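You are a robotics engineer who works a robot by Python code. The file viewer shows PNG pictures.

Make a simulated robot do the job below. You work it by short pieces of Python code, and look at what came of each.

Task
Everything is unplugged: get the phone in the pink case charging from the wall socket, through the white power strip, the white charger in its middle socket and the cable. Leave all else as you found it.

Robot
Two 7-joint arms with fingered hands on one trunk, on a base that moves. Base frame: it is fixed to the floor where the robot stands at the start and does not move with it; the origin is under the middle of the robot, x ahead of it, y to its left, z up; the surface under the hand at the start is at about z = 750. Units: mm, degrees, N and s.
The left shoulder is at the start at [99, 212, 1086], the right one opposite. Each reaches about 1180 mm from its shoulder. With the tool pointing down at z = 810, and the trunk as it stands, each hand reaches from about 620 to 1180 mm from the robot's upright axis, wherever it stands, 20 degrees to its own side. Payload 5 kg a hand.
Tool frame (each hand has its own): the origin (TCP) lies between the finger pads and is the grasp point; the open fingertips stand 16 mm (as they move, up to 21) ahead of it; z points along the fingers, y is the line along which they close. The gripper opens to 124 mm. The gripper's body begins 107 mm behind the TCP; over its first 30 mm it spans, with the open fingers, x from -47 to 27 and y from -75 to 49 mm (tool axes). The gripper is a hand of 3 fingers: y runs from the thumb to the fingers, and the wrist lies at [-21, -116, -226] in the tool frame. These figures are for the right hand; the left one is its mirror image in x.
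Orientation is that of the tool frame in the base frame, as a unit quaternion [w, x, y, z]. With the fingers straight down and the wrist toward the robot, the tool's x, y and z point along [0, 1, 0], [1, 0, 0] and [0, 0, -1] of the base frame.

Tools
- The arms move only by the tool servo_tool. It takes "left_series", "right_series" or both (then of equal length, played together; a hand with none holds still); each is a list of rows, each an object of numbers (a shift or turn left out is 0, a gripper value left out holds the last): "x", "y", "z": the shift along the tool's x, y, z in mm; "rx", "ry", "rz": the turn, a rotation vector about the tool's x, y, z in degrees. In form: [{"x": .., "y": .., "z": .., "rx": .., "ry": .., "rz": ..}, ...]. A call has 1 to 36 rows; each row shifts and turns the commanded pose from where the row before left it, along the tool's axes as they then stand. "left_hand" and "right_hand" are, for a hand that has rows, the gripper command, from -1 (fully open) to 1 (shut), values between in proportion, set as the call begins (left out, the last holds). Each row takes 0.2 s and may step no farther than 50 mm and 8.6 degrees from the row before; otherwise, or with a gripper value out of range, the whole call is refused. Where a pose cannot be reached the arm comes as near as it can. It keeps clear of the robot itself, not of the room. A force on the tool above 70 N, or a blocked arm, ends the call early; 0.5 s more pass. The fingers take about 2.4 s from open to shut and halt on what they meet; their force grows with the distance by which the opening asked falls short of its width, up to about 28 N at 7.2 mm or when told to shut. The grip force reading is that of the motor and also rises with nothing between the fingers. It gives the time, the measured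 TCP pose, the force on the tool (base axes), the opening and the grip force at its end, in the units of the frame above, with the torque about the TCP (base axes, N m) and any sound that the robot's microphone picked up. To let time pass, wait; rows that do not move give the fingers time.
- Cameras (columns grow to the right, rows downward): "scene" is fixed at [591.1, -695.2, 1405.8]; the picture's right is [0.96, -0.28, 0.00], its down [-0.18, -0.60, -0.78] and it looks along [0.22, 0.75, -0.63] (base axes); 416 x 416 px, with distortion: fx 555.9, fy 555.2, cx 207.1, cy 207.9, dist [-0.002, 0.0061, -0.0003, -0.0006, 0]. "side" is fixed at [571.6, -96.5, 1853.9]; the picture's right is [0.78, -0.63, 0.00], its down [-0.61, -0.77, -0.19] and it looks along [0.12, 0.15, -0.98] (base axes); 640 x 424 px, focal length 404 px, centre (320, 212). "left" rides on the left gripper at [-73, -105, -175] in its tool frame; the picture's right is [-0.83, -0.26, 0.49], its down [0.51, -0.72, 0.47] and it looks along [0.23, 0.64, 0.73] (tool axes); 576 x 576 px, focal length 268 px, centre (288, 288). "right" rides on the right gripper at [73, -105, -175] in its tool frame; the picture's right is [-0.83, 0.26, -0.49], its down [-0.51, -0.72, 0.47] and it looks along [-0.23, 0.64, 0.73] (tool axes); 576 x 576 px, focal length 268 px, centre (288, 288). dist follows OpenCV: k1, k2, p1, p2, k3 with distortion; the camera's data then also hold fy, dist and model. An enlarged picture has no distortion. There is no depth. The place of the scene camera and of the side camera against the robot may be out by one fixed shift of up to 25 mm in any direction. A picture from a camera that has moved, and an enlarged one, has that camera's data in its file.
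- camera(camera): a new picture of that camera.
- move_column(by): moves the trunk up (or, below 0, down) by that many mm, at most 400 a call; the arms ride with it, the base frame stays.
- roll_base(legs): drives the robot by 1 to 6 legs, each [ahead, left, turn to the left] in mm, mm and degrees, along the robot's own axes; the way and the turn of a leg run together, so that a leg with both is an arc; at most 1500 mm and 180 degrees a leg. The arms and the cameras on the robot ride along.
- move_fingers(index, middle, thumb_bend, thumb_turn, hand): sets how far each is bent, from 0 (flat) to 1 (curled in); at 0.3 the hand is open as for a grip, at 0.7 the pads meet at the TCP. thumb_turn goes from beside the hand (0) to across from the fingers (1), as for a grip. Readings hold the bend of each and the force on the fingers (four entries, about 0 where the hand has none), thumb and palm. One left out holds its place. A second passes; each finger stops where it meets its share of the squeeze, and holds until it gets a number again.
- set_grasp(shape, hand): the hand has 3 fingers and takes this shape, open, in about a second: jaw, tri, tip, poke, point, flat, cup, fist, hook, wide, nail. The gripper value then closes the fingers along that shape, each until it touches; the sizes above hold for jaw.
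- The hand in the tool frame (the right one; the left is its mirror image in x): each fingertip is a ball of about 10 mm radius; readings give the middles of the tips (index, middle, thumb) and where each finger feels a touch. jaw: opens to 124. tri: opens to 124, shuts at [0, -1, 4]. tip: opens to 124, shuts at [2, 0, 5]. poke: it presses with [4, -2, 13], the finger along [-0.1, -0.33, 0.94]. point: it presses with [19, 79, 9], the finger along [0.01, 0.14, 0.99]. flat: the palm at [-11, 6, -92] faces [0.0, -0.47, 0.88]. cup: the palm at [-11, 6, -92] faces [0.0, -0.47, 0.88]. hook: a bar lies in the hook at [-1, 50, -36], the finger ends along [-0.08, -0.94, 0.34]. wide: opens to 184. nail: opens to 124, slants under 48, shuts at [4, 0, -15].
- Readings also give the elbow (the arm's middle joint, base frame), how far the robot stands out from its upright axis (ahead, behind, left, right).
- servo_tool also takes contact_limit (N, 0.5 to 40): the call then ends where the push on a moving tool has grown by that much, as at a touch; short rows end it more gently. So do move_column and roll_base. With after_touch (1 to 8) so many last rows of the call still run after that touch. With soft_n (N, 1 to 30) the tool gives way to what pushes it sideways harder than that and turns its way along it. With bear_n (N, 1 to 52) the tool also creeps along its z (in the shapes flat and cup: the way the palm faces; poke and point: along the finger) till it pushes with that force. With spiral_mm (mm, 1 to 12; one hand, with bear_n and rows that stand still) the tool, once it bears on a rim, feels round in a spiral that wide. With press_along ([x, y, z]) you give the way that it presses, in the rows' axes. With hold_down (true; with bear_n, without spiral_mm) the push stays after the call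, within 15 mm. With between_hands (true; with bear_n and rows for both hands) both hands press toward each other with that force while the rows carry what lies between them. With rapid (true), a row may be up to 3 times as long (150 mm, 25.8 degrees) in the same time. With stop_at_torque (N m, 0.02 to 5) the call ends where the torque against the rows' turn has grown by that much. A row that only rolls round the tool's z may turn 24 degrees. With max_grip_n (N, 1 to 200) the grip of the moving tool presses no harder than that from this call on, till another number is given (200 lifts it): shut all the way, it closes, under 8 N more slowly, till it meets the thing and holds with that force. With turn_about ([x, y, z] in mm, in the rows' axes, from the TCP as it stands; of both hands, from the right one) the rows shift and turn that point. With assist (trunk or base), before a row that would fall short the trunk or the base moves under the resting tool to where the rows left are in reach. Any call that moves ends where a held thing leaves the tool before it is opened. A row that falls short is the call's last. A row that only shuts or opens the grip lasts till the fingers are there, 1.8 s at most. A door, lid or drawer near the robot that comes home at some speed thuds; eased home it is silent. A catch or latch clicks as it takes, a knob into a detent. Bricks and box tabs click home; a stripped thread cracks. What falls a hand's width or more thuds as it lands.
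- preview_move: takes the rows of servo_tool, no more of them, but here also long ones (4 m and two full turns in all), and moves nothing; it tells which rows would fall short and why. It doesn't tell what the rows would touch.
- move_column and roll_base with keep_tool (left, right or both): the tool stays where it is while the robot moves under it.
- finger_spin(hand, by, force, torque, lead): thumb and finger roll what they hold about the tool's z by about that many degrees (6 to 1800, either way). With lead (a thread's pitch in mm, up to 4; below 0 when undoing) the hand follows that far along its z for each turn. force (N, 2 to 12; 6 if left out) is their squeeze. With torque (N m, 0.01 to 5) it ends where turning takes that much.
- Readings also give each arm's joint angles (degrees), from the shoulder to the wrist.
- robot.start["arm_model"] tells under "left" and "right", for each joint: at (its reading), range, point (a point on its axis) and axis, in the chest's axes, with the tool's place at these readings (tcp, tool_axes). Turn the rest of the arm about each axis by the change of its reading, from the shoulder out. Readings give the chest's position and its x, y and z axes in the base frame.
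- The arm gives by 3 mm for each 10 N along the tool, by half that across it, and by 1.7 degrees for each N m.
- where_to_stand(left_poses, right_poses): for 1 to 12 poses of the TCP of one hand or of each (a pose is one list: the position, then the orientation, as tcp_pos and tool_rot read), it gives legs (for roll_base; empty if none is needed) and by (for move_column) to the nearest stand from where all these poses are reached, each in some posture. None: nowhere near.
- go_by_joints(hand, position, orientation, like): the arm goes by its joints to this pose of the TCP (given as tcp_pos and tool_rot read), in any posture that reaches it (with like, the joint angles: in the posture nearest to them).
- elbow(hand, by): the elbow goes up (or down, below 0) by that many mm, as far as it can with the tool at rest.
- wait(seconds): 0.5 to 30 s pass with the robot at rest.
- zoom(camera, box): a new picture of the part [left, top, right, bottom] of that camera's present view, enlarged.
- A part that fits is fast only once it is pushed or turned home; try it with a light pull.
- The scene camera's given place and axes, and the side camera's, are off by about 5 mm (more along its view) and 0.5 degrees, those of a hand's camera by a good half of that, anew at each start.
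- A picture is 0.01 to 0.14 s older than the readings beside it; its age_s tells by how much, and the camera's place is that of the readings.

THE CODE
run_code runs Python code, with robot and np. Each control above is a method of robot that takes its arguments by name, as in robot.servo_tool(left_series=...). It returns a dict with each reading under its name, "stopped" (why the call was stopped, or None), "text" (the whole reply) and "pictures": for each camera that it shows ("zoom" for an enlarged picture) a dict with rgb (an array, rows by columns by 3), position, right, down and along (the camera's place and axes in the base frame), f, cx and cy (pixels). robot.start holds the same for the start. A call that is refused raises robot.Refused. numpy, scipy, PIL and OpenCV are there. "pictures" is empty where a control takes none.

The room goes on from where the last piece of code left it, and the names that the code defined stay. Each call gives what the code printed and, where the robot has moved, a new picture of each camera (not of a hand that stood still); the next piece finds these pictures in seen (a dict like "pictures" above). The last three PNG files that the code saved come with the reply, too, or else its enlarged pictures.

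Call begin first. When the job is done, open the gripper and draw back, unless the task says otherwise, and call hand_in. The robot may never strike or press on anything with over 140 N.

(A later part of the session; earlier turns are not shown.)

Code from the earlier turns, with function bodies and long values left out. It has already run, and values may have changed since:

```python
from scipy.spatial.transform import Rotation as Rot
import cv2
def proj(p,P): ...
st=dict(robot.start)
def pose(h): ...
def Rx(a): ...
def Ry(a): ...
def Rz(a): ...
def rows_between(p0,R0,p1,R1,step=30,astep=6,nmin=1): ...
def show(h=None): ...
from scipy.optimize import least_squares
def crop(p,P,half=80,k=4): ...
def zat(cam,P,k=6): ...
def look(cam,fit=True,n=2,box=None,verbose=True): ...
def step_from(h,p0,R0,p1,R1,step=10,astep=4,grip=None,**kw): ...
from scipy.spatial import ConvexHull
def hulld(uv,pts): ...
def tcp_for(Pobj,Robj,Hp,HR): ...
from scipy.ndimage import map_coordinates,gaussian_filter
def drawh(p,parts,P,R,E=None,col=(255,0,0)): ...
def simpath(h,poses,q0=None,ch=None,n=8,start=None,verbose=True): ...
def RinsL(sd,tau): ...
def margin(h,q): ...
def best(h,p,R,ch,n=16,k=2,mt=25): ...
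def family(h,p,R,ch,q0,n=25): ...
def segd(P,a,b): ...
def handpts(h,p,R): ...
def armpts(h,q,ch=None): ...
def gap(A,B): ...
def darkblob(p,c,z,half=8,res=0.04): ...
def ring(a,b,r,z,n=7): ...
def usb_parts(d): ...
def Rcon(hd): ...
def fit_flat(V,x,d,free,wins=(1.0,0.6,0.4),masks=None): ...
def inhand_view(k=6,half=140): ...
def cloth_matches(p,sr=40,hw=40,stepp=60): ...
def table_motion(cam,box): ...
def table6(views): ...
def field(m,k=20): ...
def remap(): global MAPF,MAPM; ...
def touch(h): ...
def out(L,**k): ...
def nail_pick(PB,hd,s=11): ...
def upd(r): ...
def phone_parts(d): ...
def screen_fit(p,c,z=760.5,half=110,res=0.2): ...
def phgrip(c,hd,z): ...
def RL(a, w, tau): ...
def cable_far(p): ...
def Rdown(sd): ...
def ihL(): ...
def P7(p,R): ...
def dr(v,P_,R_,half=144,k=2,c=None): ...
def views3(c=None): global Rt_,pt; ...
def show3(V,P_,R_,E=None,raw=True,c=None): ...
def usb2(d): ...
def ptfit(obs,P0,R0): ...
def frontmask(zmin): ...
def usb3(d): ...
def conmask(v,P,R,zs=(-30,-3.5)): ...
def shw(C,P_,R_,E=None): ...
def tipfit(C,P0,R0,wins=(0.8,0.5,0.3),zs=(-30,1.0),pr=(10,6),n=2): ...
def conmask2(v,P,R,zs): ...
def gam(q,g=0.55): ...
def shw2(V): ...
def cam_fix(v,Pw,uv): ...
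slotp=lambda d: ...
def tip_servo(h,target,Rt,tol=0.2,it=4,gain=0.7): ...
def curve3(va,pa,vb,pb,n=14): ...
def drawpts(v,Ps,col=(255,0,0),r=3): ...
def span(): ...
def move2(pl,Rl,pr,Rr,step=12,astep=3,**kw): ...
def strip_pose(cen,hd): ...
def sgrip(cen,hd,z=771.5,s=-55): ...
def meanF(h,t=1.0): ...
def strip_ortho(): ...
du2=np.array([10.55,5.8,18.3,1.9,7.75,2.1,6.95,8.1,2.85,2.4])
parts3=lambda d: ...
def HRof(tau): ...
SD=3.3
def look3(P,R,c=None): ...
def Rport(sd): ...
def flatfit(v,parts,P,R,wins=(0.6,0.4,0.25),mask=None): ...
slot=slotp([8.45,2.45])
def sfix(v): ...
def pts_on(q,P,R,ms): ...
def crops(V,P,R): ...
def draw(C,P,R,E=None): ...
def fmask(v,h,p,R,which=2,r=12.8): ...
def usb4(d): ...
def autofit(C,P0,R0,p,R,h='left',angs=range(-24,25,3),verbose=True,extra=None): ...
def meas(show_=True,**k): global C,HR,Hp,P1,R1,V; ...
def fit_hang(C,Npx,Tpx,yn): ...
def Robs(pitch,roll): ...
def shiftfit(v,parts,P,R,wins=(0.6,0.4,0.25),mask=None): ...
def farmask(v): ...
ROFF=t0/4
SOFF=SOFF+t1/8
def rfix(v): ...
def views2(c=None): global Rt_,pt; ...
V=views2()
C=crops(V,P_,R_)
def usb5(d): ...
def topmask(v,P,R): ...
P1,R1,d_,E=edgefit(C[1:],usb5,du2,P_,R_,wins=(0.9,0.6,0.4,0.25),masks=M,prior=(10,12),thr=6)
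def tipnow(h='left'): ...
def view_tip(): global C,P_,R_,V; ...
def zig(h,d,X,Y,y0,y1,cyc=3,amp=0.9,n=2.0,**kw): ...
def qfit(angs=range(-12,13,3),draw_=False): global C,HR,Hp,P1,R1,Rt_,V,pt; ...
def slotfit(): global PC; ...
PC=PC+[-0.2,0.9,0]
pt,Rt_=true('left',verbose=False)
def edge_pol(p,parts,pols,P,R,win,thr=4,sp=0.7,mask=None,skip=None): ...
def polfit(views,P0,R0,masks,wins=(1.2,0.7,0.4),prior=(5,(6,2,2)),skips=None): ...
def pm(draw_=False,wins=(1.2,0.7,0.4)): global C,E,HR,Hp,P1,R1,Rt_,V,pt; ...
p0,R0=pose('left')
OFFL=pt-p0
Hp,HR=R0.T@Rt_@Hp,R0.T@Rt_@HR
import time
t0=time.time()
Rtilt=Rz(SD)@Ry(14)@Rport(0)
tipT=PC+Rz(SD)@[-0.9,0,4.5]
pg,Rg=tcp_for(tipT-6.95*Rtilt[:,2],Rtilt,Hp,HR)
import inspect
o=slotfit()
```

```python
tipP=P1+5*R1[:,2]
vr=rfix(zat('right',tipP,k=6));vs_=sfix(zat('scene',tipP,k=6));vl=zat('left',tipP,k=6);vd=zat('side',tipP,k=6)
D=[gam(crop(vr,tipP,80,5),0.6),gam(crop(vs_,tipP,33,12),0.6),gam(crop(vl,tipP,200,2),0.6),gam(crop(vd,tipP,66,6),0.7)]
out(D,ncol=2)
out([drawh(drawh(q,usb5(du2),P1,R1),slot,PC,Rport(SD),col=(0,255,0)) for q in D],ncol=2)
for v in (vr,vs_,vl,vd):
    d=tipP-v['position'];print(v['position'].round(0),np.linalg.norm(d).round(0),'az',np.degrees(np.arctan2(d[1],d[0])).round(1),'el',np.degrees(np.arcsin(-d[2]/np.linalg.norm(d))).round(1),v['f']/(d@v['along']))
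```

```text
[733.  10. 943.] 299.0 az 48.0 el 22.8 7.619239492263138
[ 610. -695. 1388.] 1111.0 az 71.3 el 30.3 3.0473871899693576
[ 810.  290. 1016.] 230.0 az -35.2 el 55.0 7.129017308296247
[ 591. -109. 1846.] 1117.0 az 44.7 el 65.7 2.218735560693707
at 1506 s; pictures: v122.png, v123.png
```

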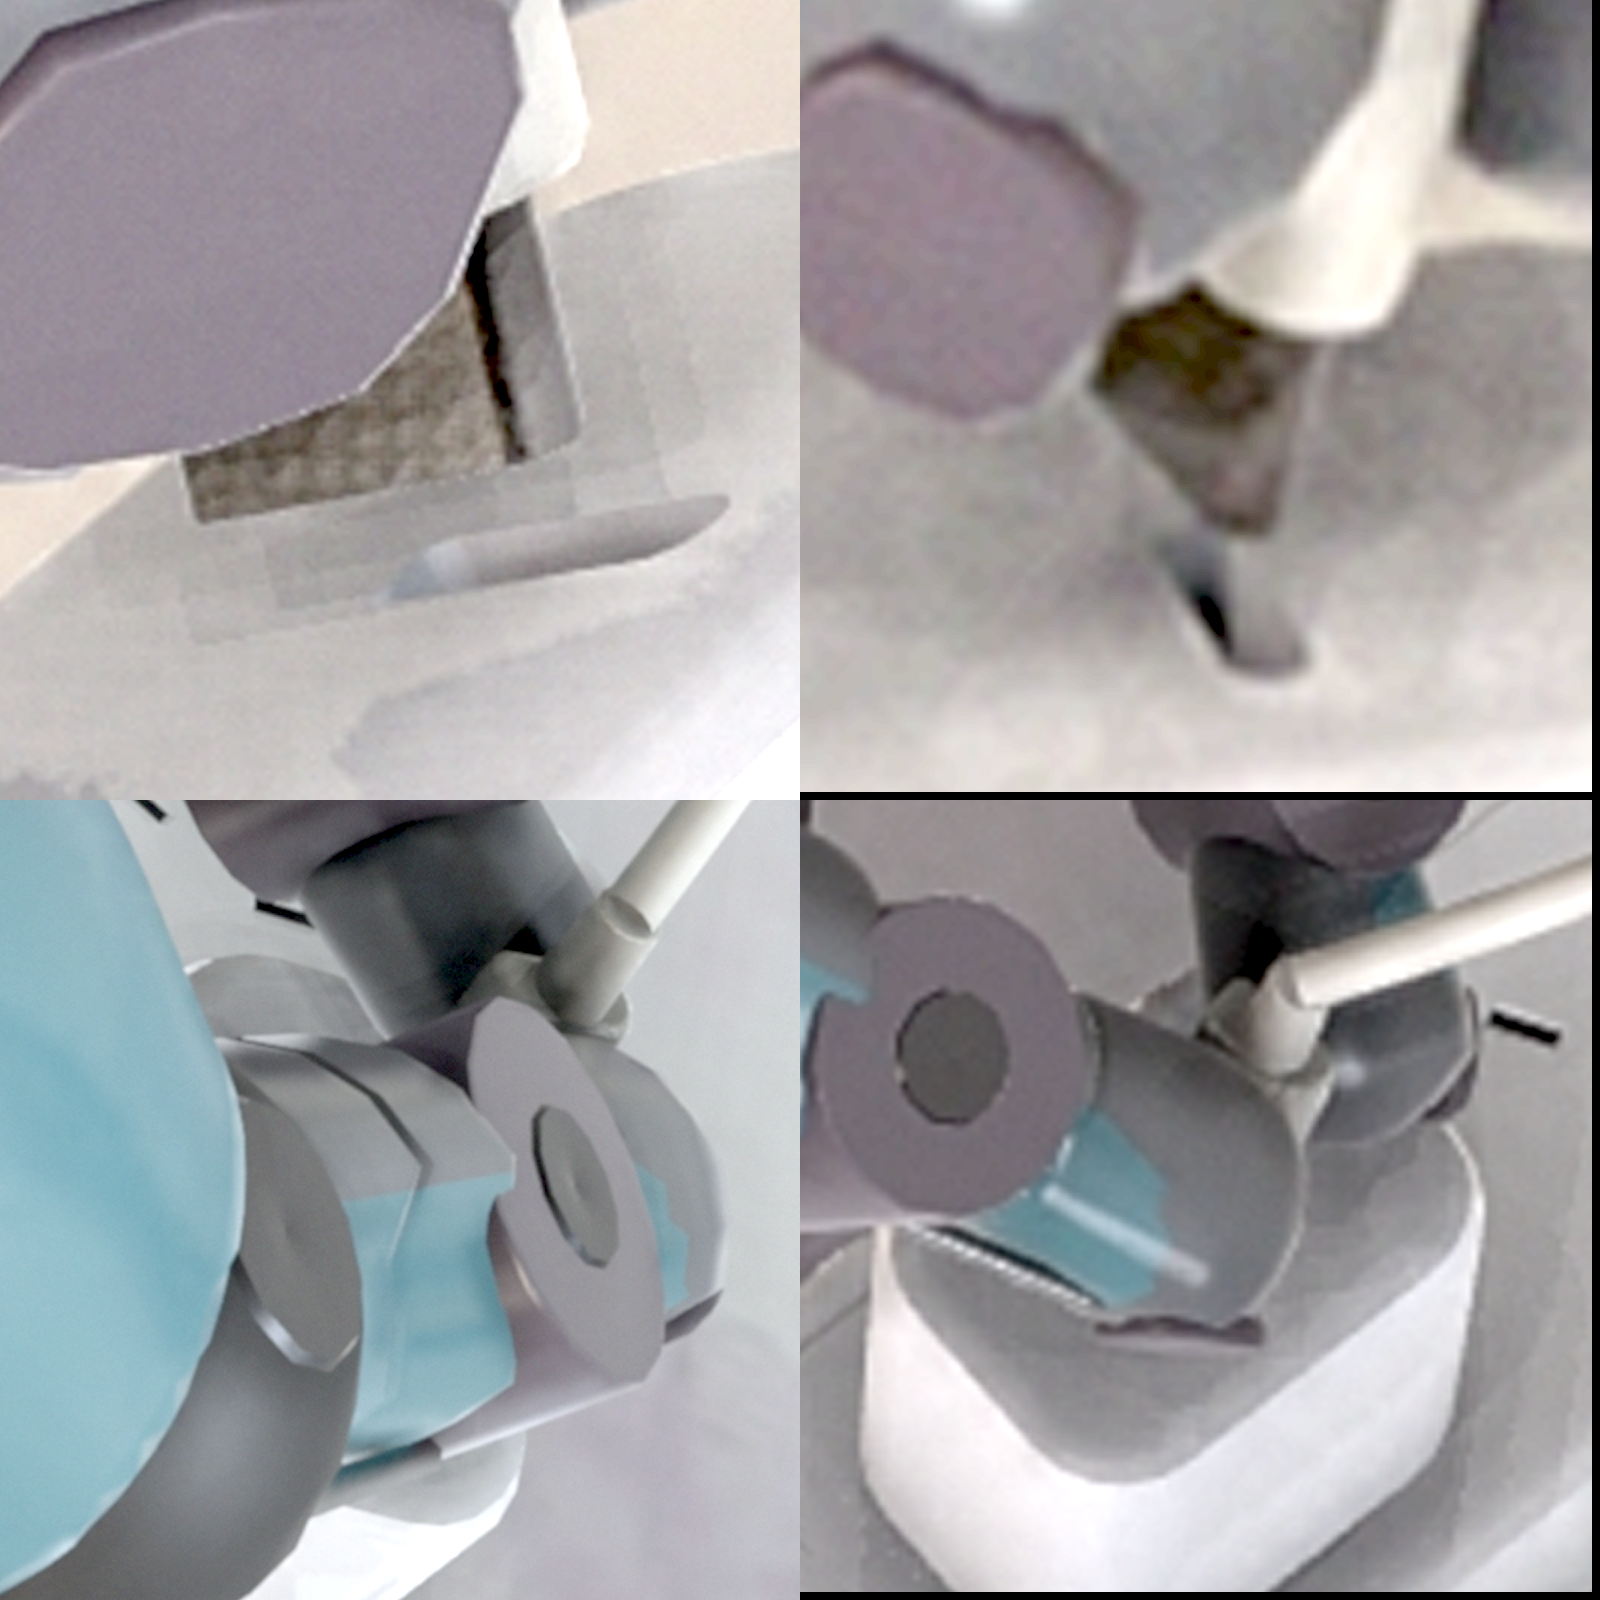

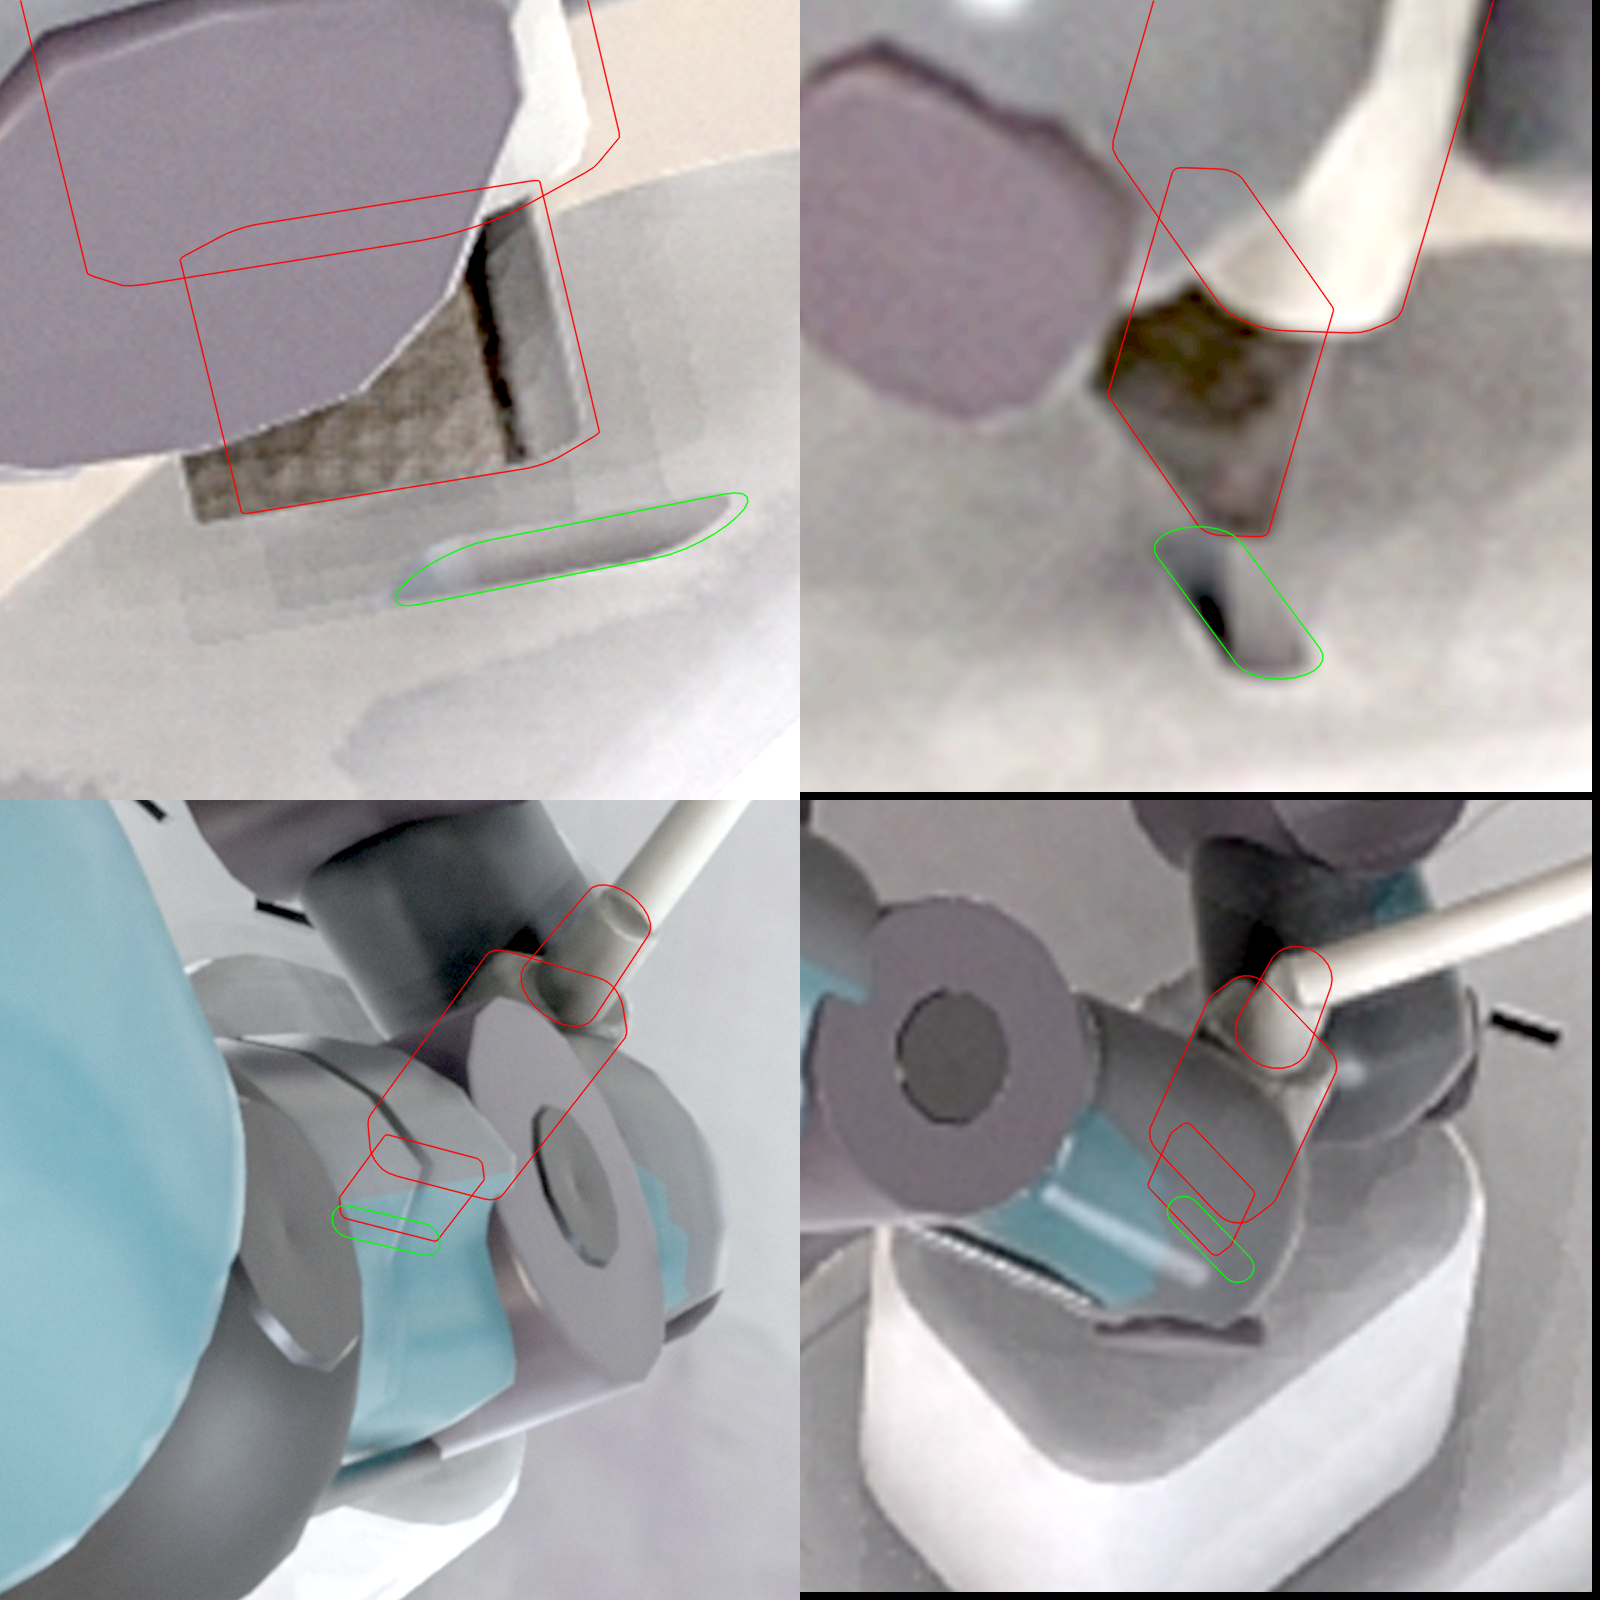

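```python
def retie():
    global ROFF,SOFF
    o=[]
    v=gam(crop(rfix(zat('right',PC,k=6)),PC,72,4),0.8);q,t,E_=shiftfit(v,slot,PC,Rport(SD),wins=(0.8,0.6,0.4,0.25),mask=farmask(v));ROFF=ROFF+t/4;o.append(drawh(q,slot,PC,Rport(SD),E_))
    v=gam(crop(sfix(zat('scene',PC,k=6)),PC,36,8),0.8);q,t,E_=shiftfit(v,slot,PC,Rport(SD),wins=(0.8,0.6,0.4,0.25),mask=farmask(v));SOFF=SOFF+t/8;o.append(drawh(q,slot,PC,Rport(SD),E_))
    print(ROFF,SOFF);return o
o=retie()
def avgz(cam,P,n=4,k=6):
    vs=[zat(cam,P,k) for _ in range(n)];q=dict(vs[0]);q['rgb']=np.mean([np.asarray(v['rgb'],float) for v in vs],0).round().astype(np.uint8);return q
vr=rfix(avgz('right',tipP));vs_=sfix(avgz('scene',tipP,6))
def usb6(d,mw,mt,ml,r=0.4): return [usb2(d)[0],np.vstack([ring(mw,mt,r,z) for z in(0,ml)]),usb_parts(d)[2]]
c=P1-8*R1[:,2]
C=[gam(crop(vr,c,200,2),0.8),gam(crop(vs_,c,72,5),0.8)]
D=[gam(crop(vr,tipP,80,5),0.6),gam(crop(vs_,tipP,33,12),0.6)]
def stretch(q,lo,hi):
    q=dict(q);q['rgb']=np.clip((np.asarray(q['rgb'],float)-lo)*255/(hi-lo),0,255).astype(np.uint8);return q
out([stretch(q,60,230) for q in D]+o,ncol=2)
```

```text
[1.2  0.21] [-2.57  0.49]
at 1506 s; pictures: v124.png
```

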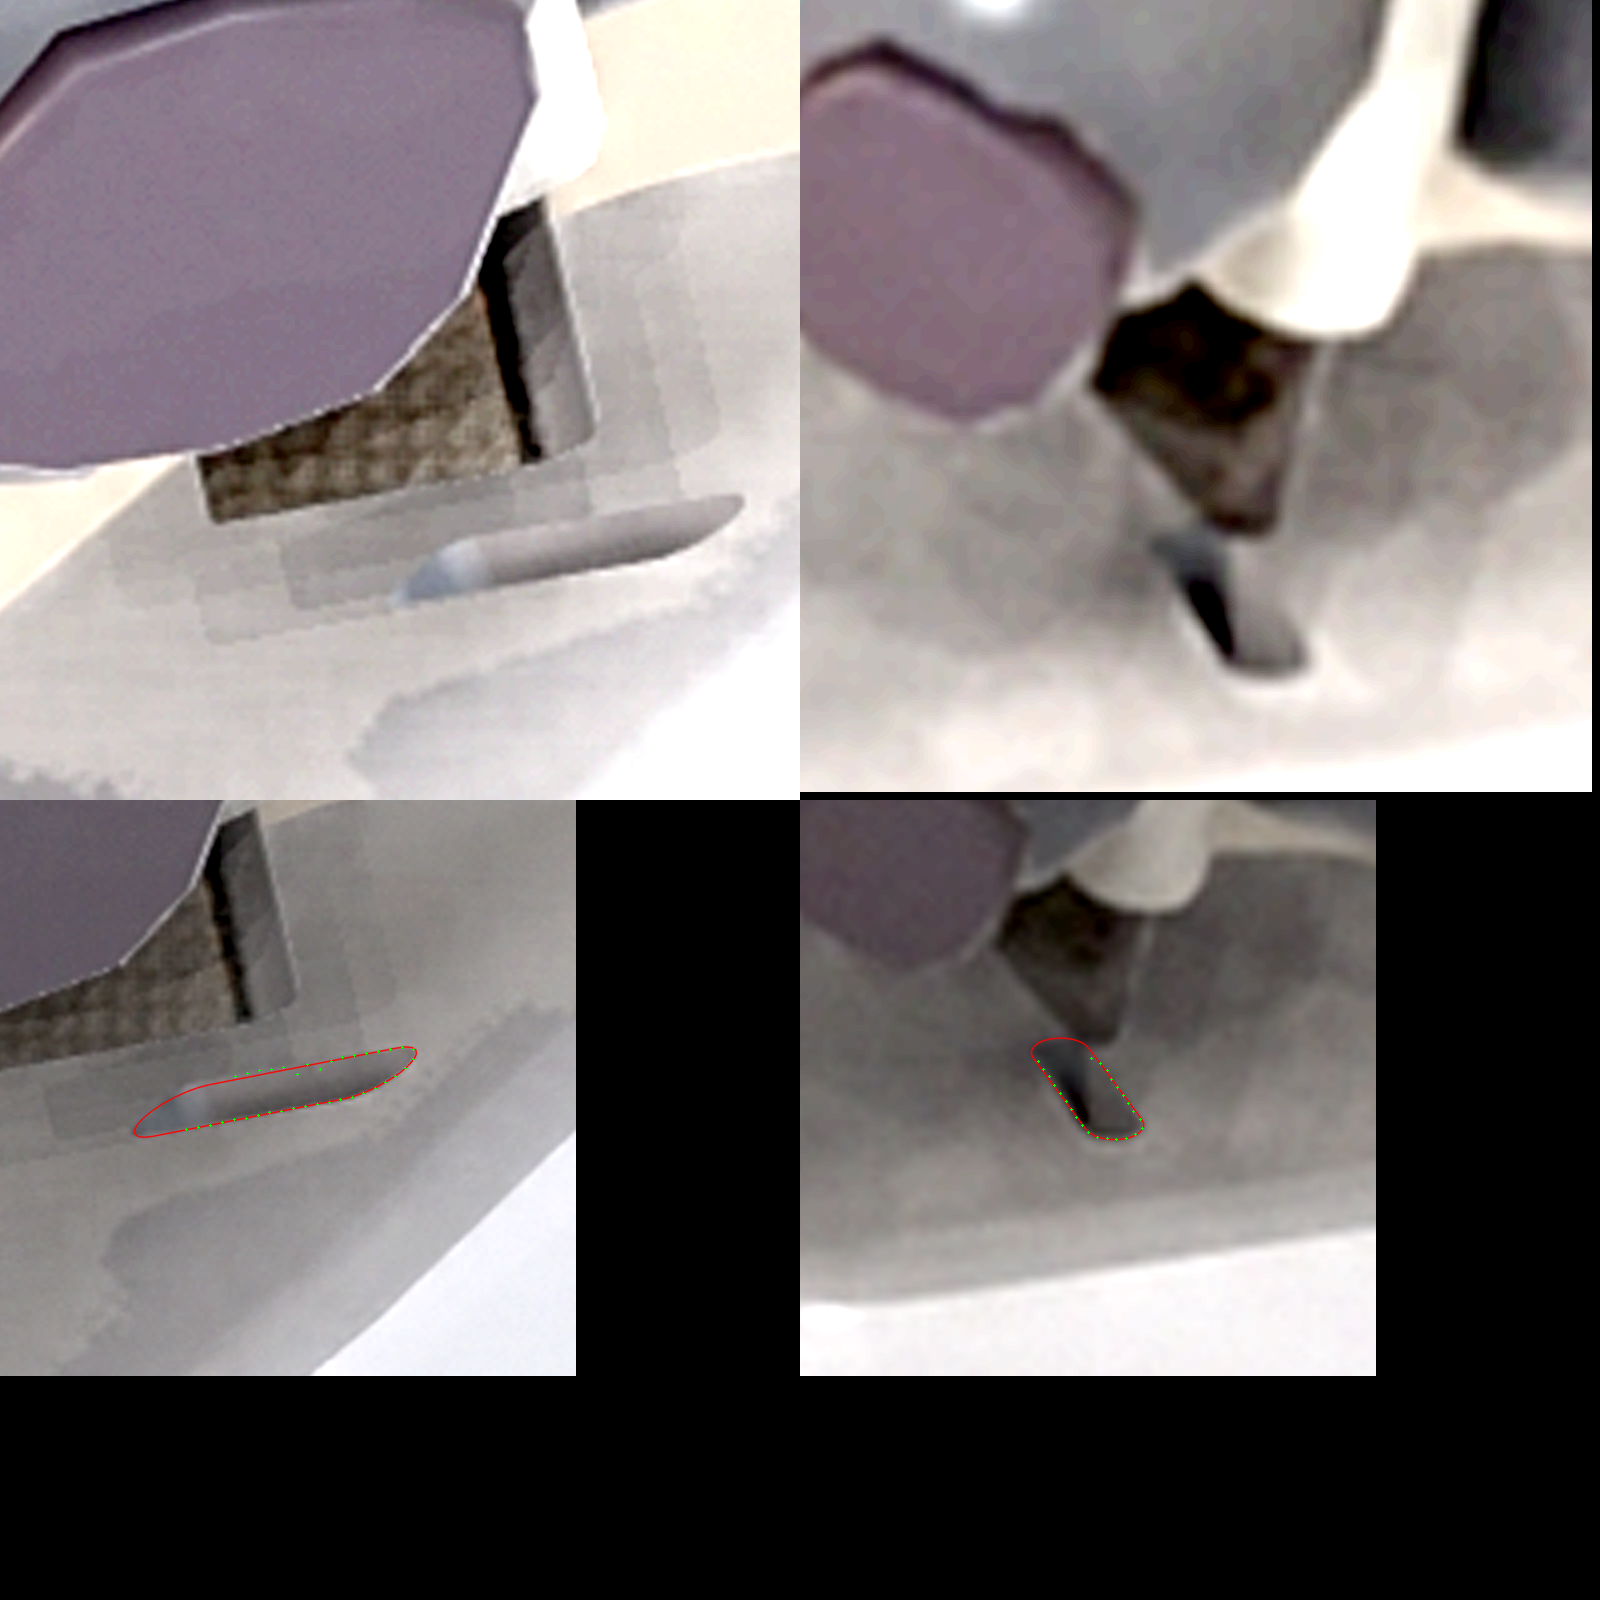

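```python
Mpts=[np.array([(198,458),(205,490),(211,515),(225,522),(300,508),(400,489),(500,470),(540,462),(570,450),(590,441),(595,415),(582,360),(565,285),(546,205)],float),
      np.array([(312,330),(296,365),(298,397),(330,436),(370,480),(405,522),(430,533),(465,535),(483,505),(500,430),(520,350)],float)]
MK=[[fmask(v,'left',pt,Rt_,r=13.3)] for v in C]
Eb=[edge_pol(v,usb5(du2),(1,-1,1),P1,R1,0.7,mask=MK[i]) for i,v in enumerate(C)];Eb=[e[e[:,0]!=1] for e in Eb]
def sc(p,P): return p['f']/((P-p['position'])@p['along'])
def fitd(yaw=None,dims=None,Ms=Mpts):
    def get(x):
        rv=x[3:6].copy()
        if yaw is not None: rv[2]=yaw
        R=Rz(SD)@Rot.from_rotvec(np.radians([0,rv[1],0])).as_matrix()@Rx(rv[0])@Rz(rv[2])@Rport(0)
        return P1+x[:3],R,(x[6:9] if dims is None else np.r_[dims,x[8]])
    def f(x):
        P,R,d=get(x);parts=usb6(du2,*d);r=[]
        for p,e in zip(C,Eb):
            for k in np.unique(e[:,0]).astype(int): r.append(0.5*hulld(proj(p,parts[k]@R.T+P),e[e[:,0]==k,1:])/sc(p,P))
        for p,m in zip(D,Ms): r.append(hulld(proj(p,parts[1]@R.T+P),m)/sc(p,P))
        return np.concatenate(r+[x[3:6]*1e-4,x[6:9]*1e-5])
    s=least_squares(f,np.r_[0,0,0,2,13,0,8,2.3,6.95],loss='cauchy',f_scale=0.1);P,R,d=get(s.x)
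    print('yaw',yaw,'cost',round(s.cost,4),'rot',s.x[3:6].round(1),'dims',np.round(d,2),'tip',(Rz(-SD)@(P+d[2]*R[:,2]-PC)).round(2));return P,R,d
for y in(-6,-3,0,3,6,9,12): fitd(y)
Pf,Rf,df=fitd()
fitd(dims=(7.75,2.1));fitd(dims=(8.25,2.4))
out([drawh(q,usb6(du2,*df),Pf,Rf,e) for q,e in zip(C,Eb)]+[drawh(q,usb6(du2,*df),Pf,Rf,np.c_[np.zeros(len(m)),m]) for q,m in zip(D,Mpts)],ncol=2)
```

```text
yaw -6 cost 0.4231 rot [ 2.9 13.2  0. ] dims [8.12 3.02 6.92] tip [-0.64  2.13  3.61]
yaw -3 cost 0.3593 rot [ 3.1 12.8 -0. ] dims [8.11 2.75 6.97] tip [-0.73  2.04  3.65]
yaw 0 cost 0.3392 rot [ 3.  12.9 -0. ] dims [8.13 2.44 6.97] tip [-0.86  1.92  3.73]
yaw 3 cost 0.3493 rot [ 3. 13.  0.] dims [8.17 2.1  6.98] tip [-0.95  1.84  3.76]
yaw 6 cost 0.3751 rot [ 3.  12.9 -0. ] dims [8.14 1.83 7.03] tip [-0.99  1.81  3.76]
yaw 9 cost 0.4279 rot [ 3.  12.9  0. ] dims [8.06 1.63 7.07] tip [-1.06  1.76  3.75]
yaw 12 cost 0.4953 rot [ 2.8 13.2 -0. ] dims [ 7.85 -0.3   7.11] tip [-1.21  1.63  3.75]
yaw None cost 0.3391 rot [ 3.  12.9  0.1] dims [8.13 2.43 6.97] tip [-0.87  1.91  3.73]
yaw None cost 0.4124 rot [ 2.7 12.9  3.7] dims [7.75 2.1  7.07] tip [-1.    1.62  3.79]
yaw None cost 0.3423 rot [ 3.  13.  -0.5] dims [8.25 2.4  6.95] tip [-0.86  1.92  3.74]
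at 1506 s; pictures: v125.png
```

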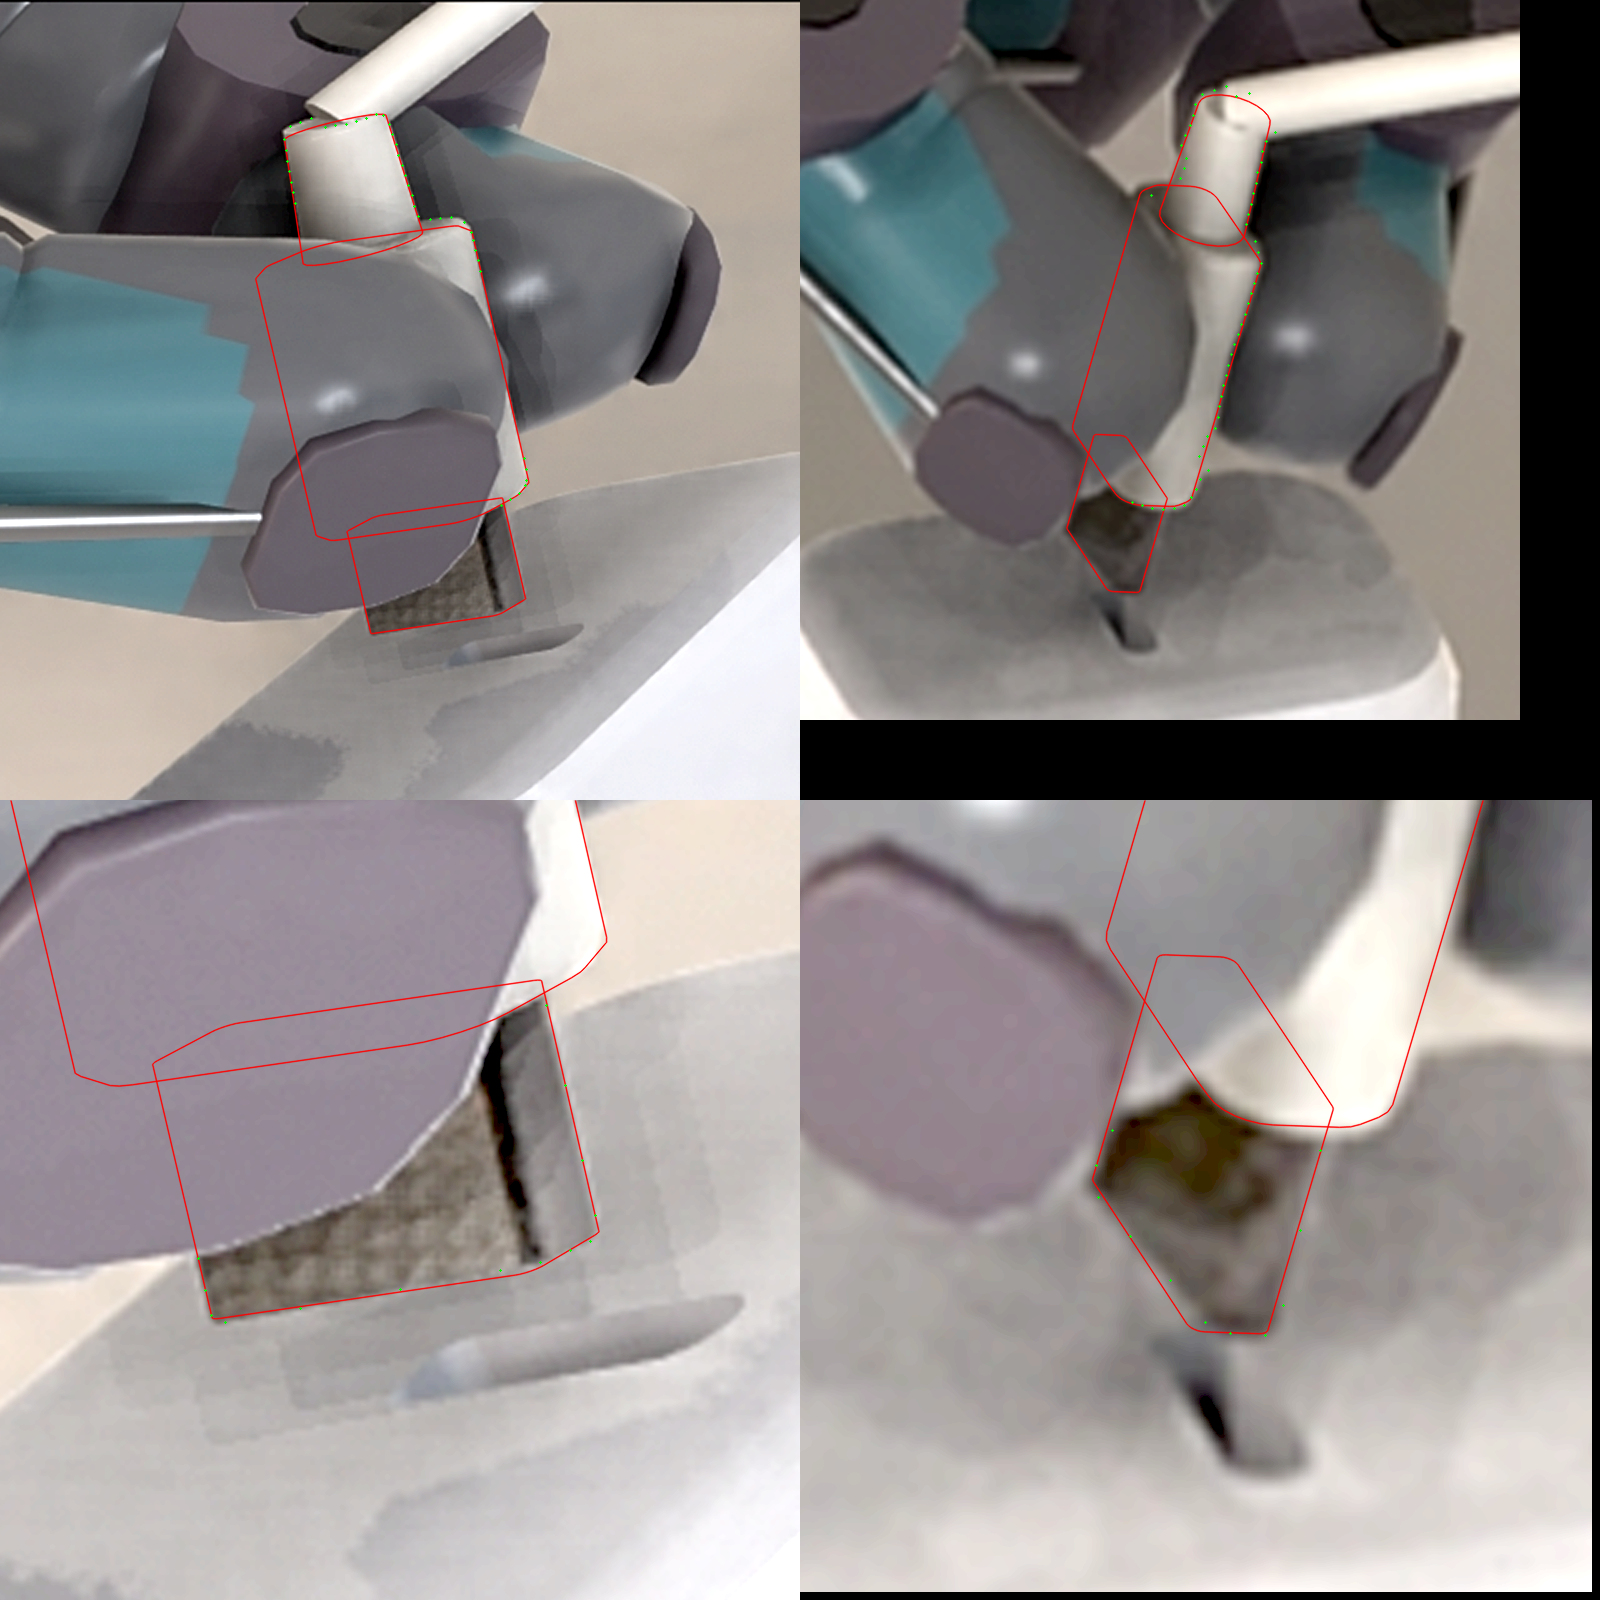

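```python
du2=np.array(du2,float);du2[4]=8.2;du2[5]=2.4
def usb4(d):
    b,m=usb2(d);W,Tn,L,r,mw,mt,ml=d[:7]
    return [b,np.vstack([ring(mw,mt,0.4,z) for z in(0,ml)])]
Hp,HR=Rt_.T@(Pf-pt),Rt_.T@Rf
e=pm()
def tipgoal(t,rot):
    R=Rz(SD)@Rot.from_rotvec(np.radians(rot)).as_matrix()@Rport(0);P=PC+Rz(SD)@np.array(t,float)-6.95*R[:,2]
    Rt=R@HR.T;return P-Rt@Hp-OFFL,Rt
def gotip(t,rot,n=4,**kw):
    p,R=tipgoal(t,rot);p0,R0=pose('left')
    r=upd(robot.servo_tool(left_series=rows_between(p0,R0,p,R,1e5,1e5,nmin=n),**kw))
    if r['stopped']: print('STOPPED',r['stopped'])
    print('  pose err',(Rz(-SD)@(pose('left')[0]-p)).round(2))
gotip((-0.8,0,2.6),(0,13,0),n=6)
e=pm(True)
```

```text
1504.3 tip [-0.9   1.91  3.75] rot [ 3.1 12.9 -0.3] [64, 60] F [0.1, 0.3, -1.1] 10.4
  pose err [ 0.84 -0.55 -1.34]
1507.6 tip [-0.48 -0.12  1.96] rot [ 0.5 12.2 -0.3] [59, 61] F [-0.2, -0.3, -0.2] 10.4
at 1508 s; pictures: scene, left, side, v126.png
```

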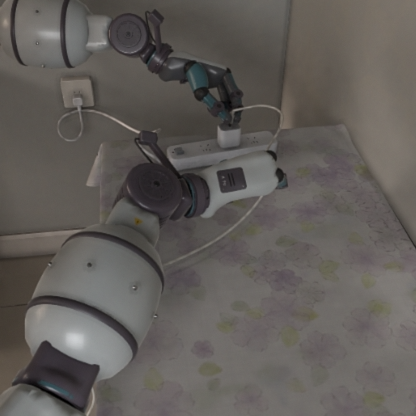

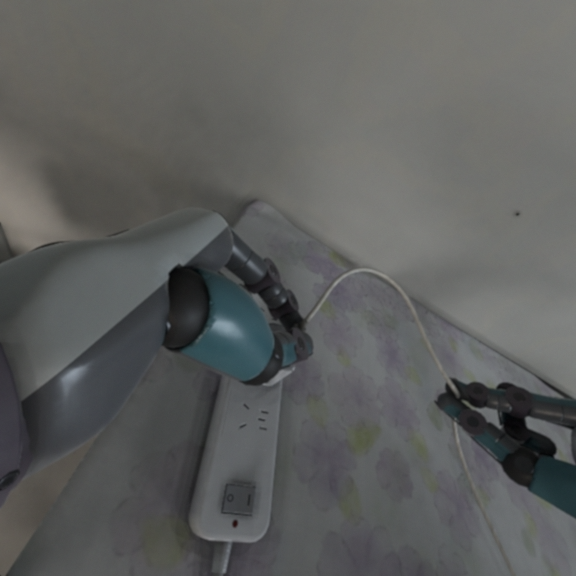

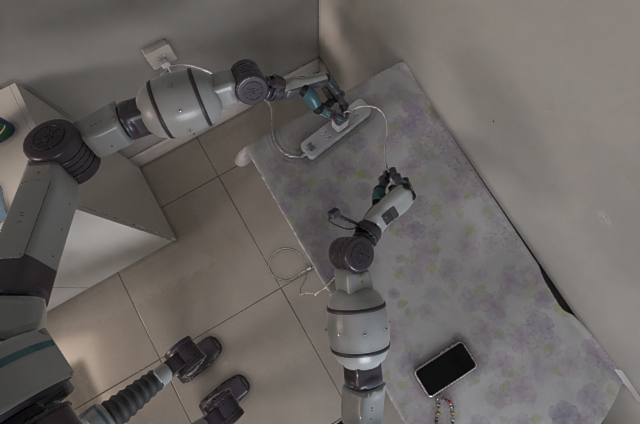

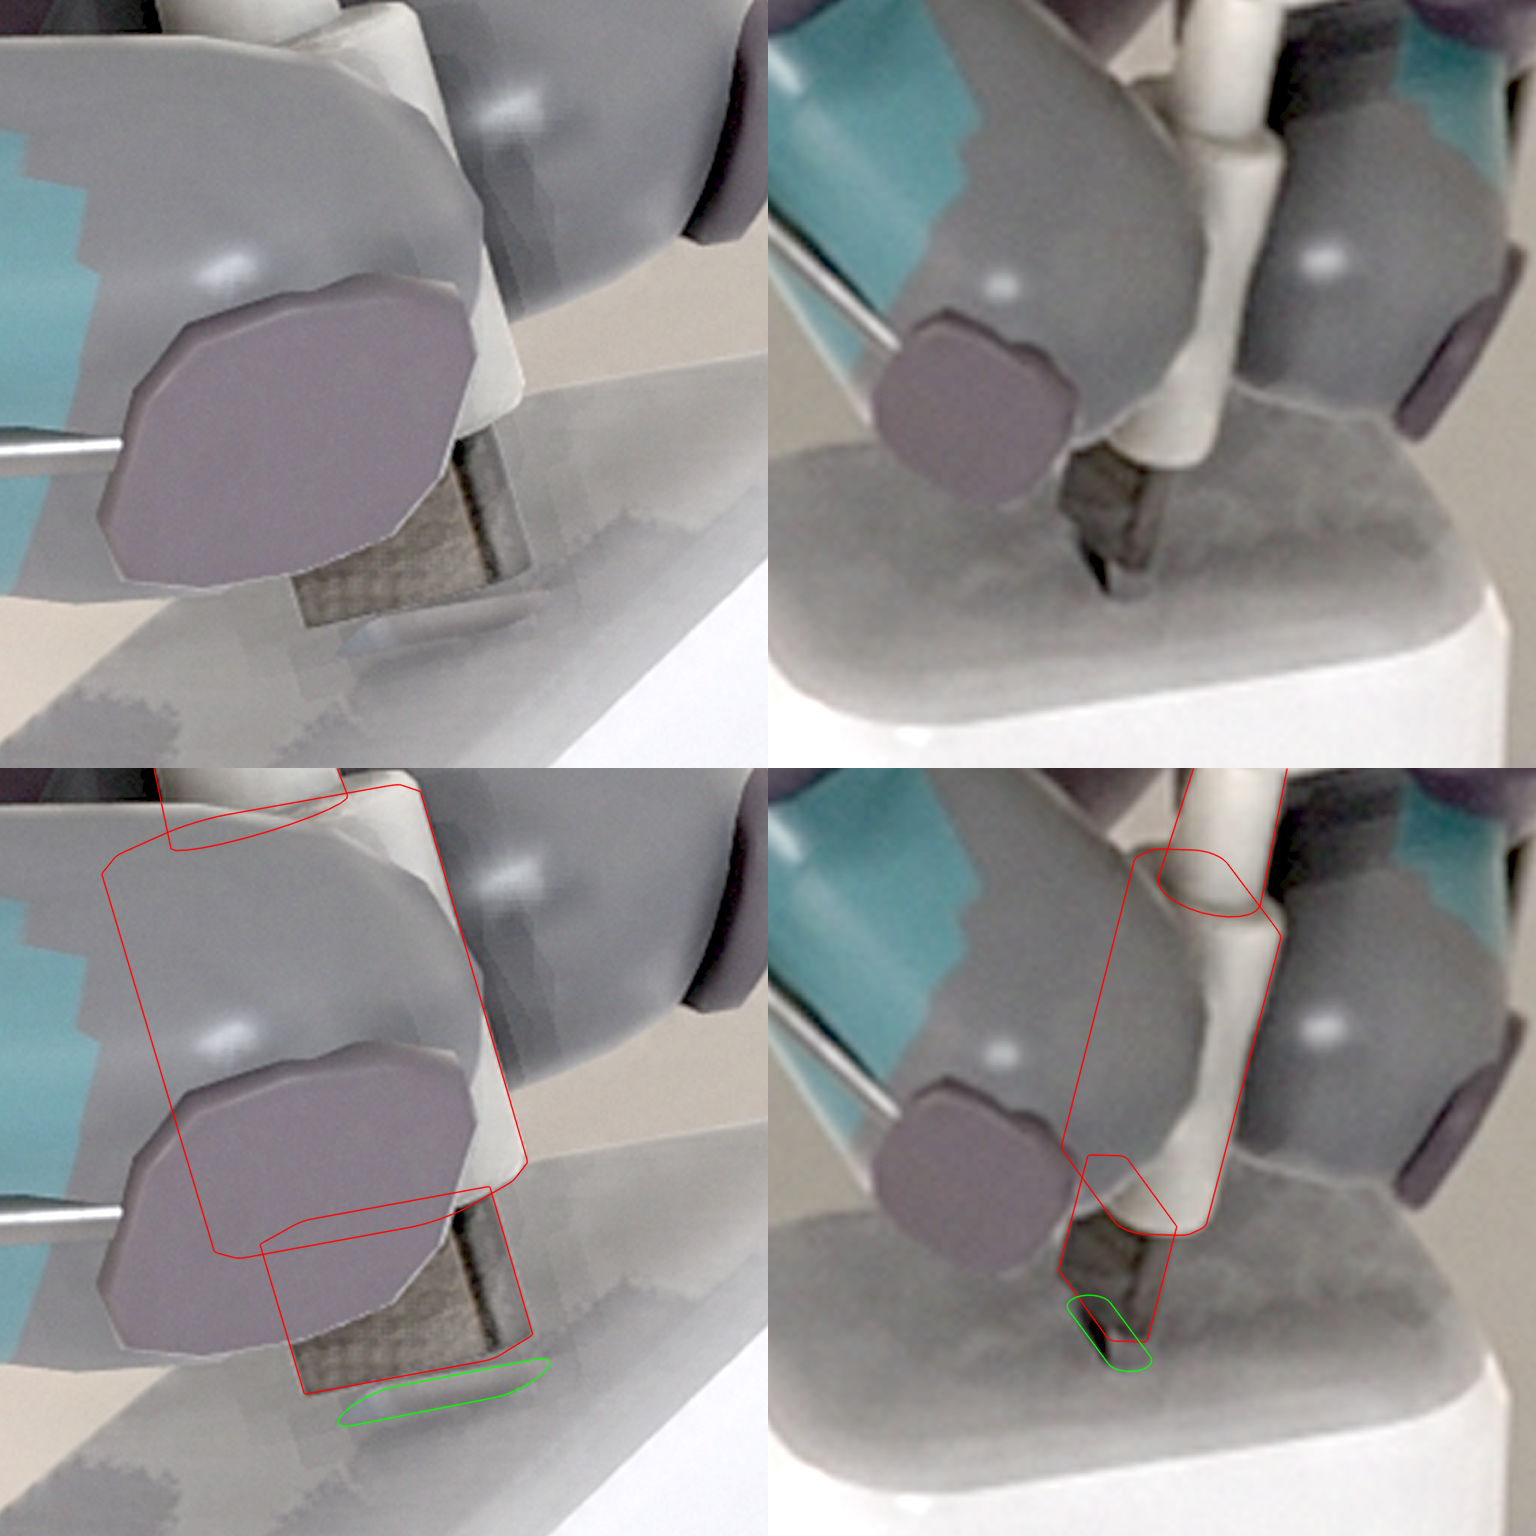

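```python
p0,R0=pose('left')
for i in (0,2): print((p0+OFFL+R0@np.array(st['left_fingertips'][i])-PC).round(1))
def nudge(d,n=3,**kw):
    R=pose('left')[1];t=R.T@(Rz(SD)@np.array(d,float))/n;p0=pose('left')[0]
    r=upd(robot.servo_tool(left_series=[dict(x=float(t[0]),y=float(t[1]),z=float(t[2]))]*n,**kw))
    if r['stopped']: print('STOPPED',r['stopped'])
    print('  moved',(Rz(-SD)@(pose('left')[0]-p0)).round(2))
nudge((0,0,-1.6))
e=pm(True)
```

```text
[12.4  0.7 17.3]
[-7.5 -2.7 22.2]
  moved [ 1.19 -0.17 -0.7 ]
1512.3 tip [-0.1  -0.53  1.11] rot [ 1.7 12.5 -0.8] [58, 58] F [0.6, -1.1, 0.8] 10.2
at 1512 s; pictures: scene, side, v127.png
```

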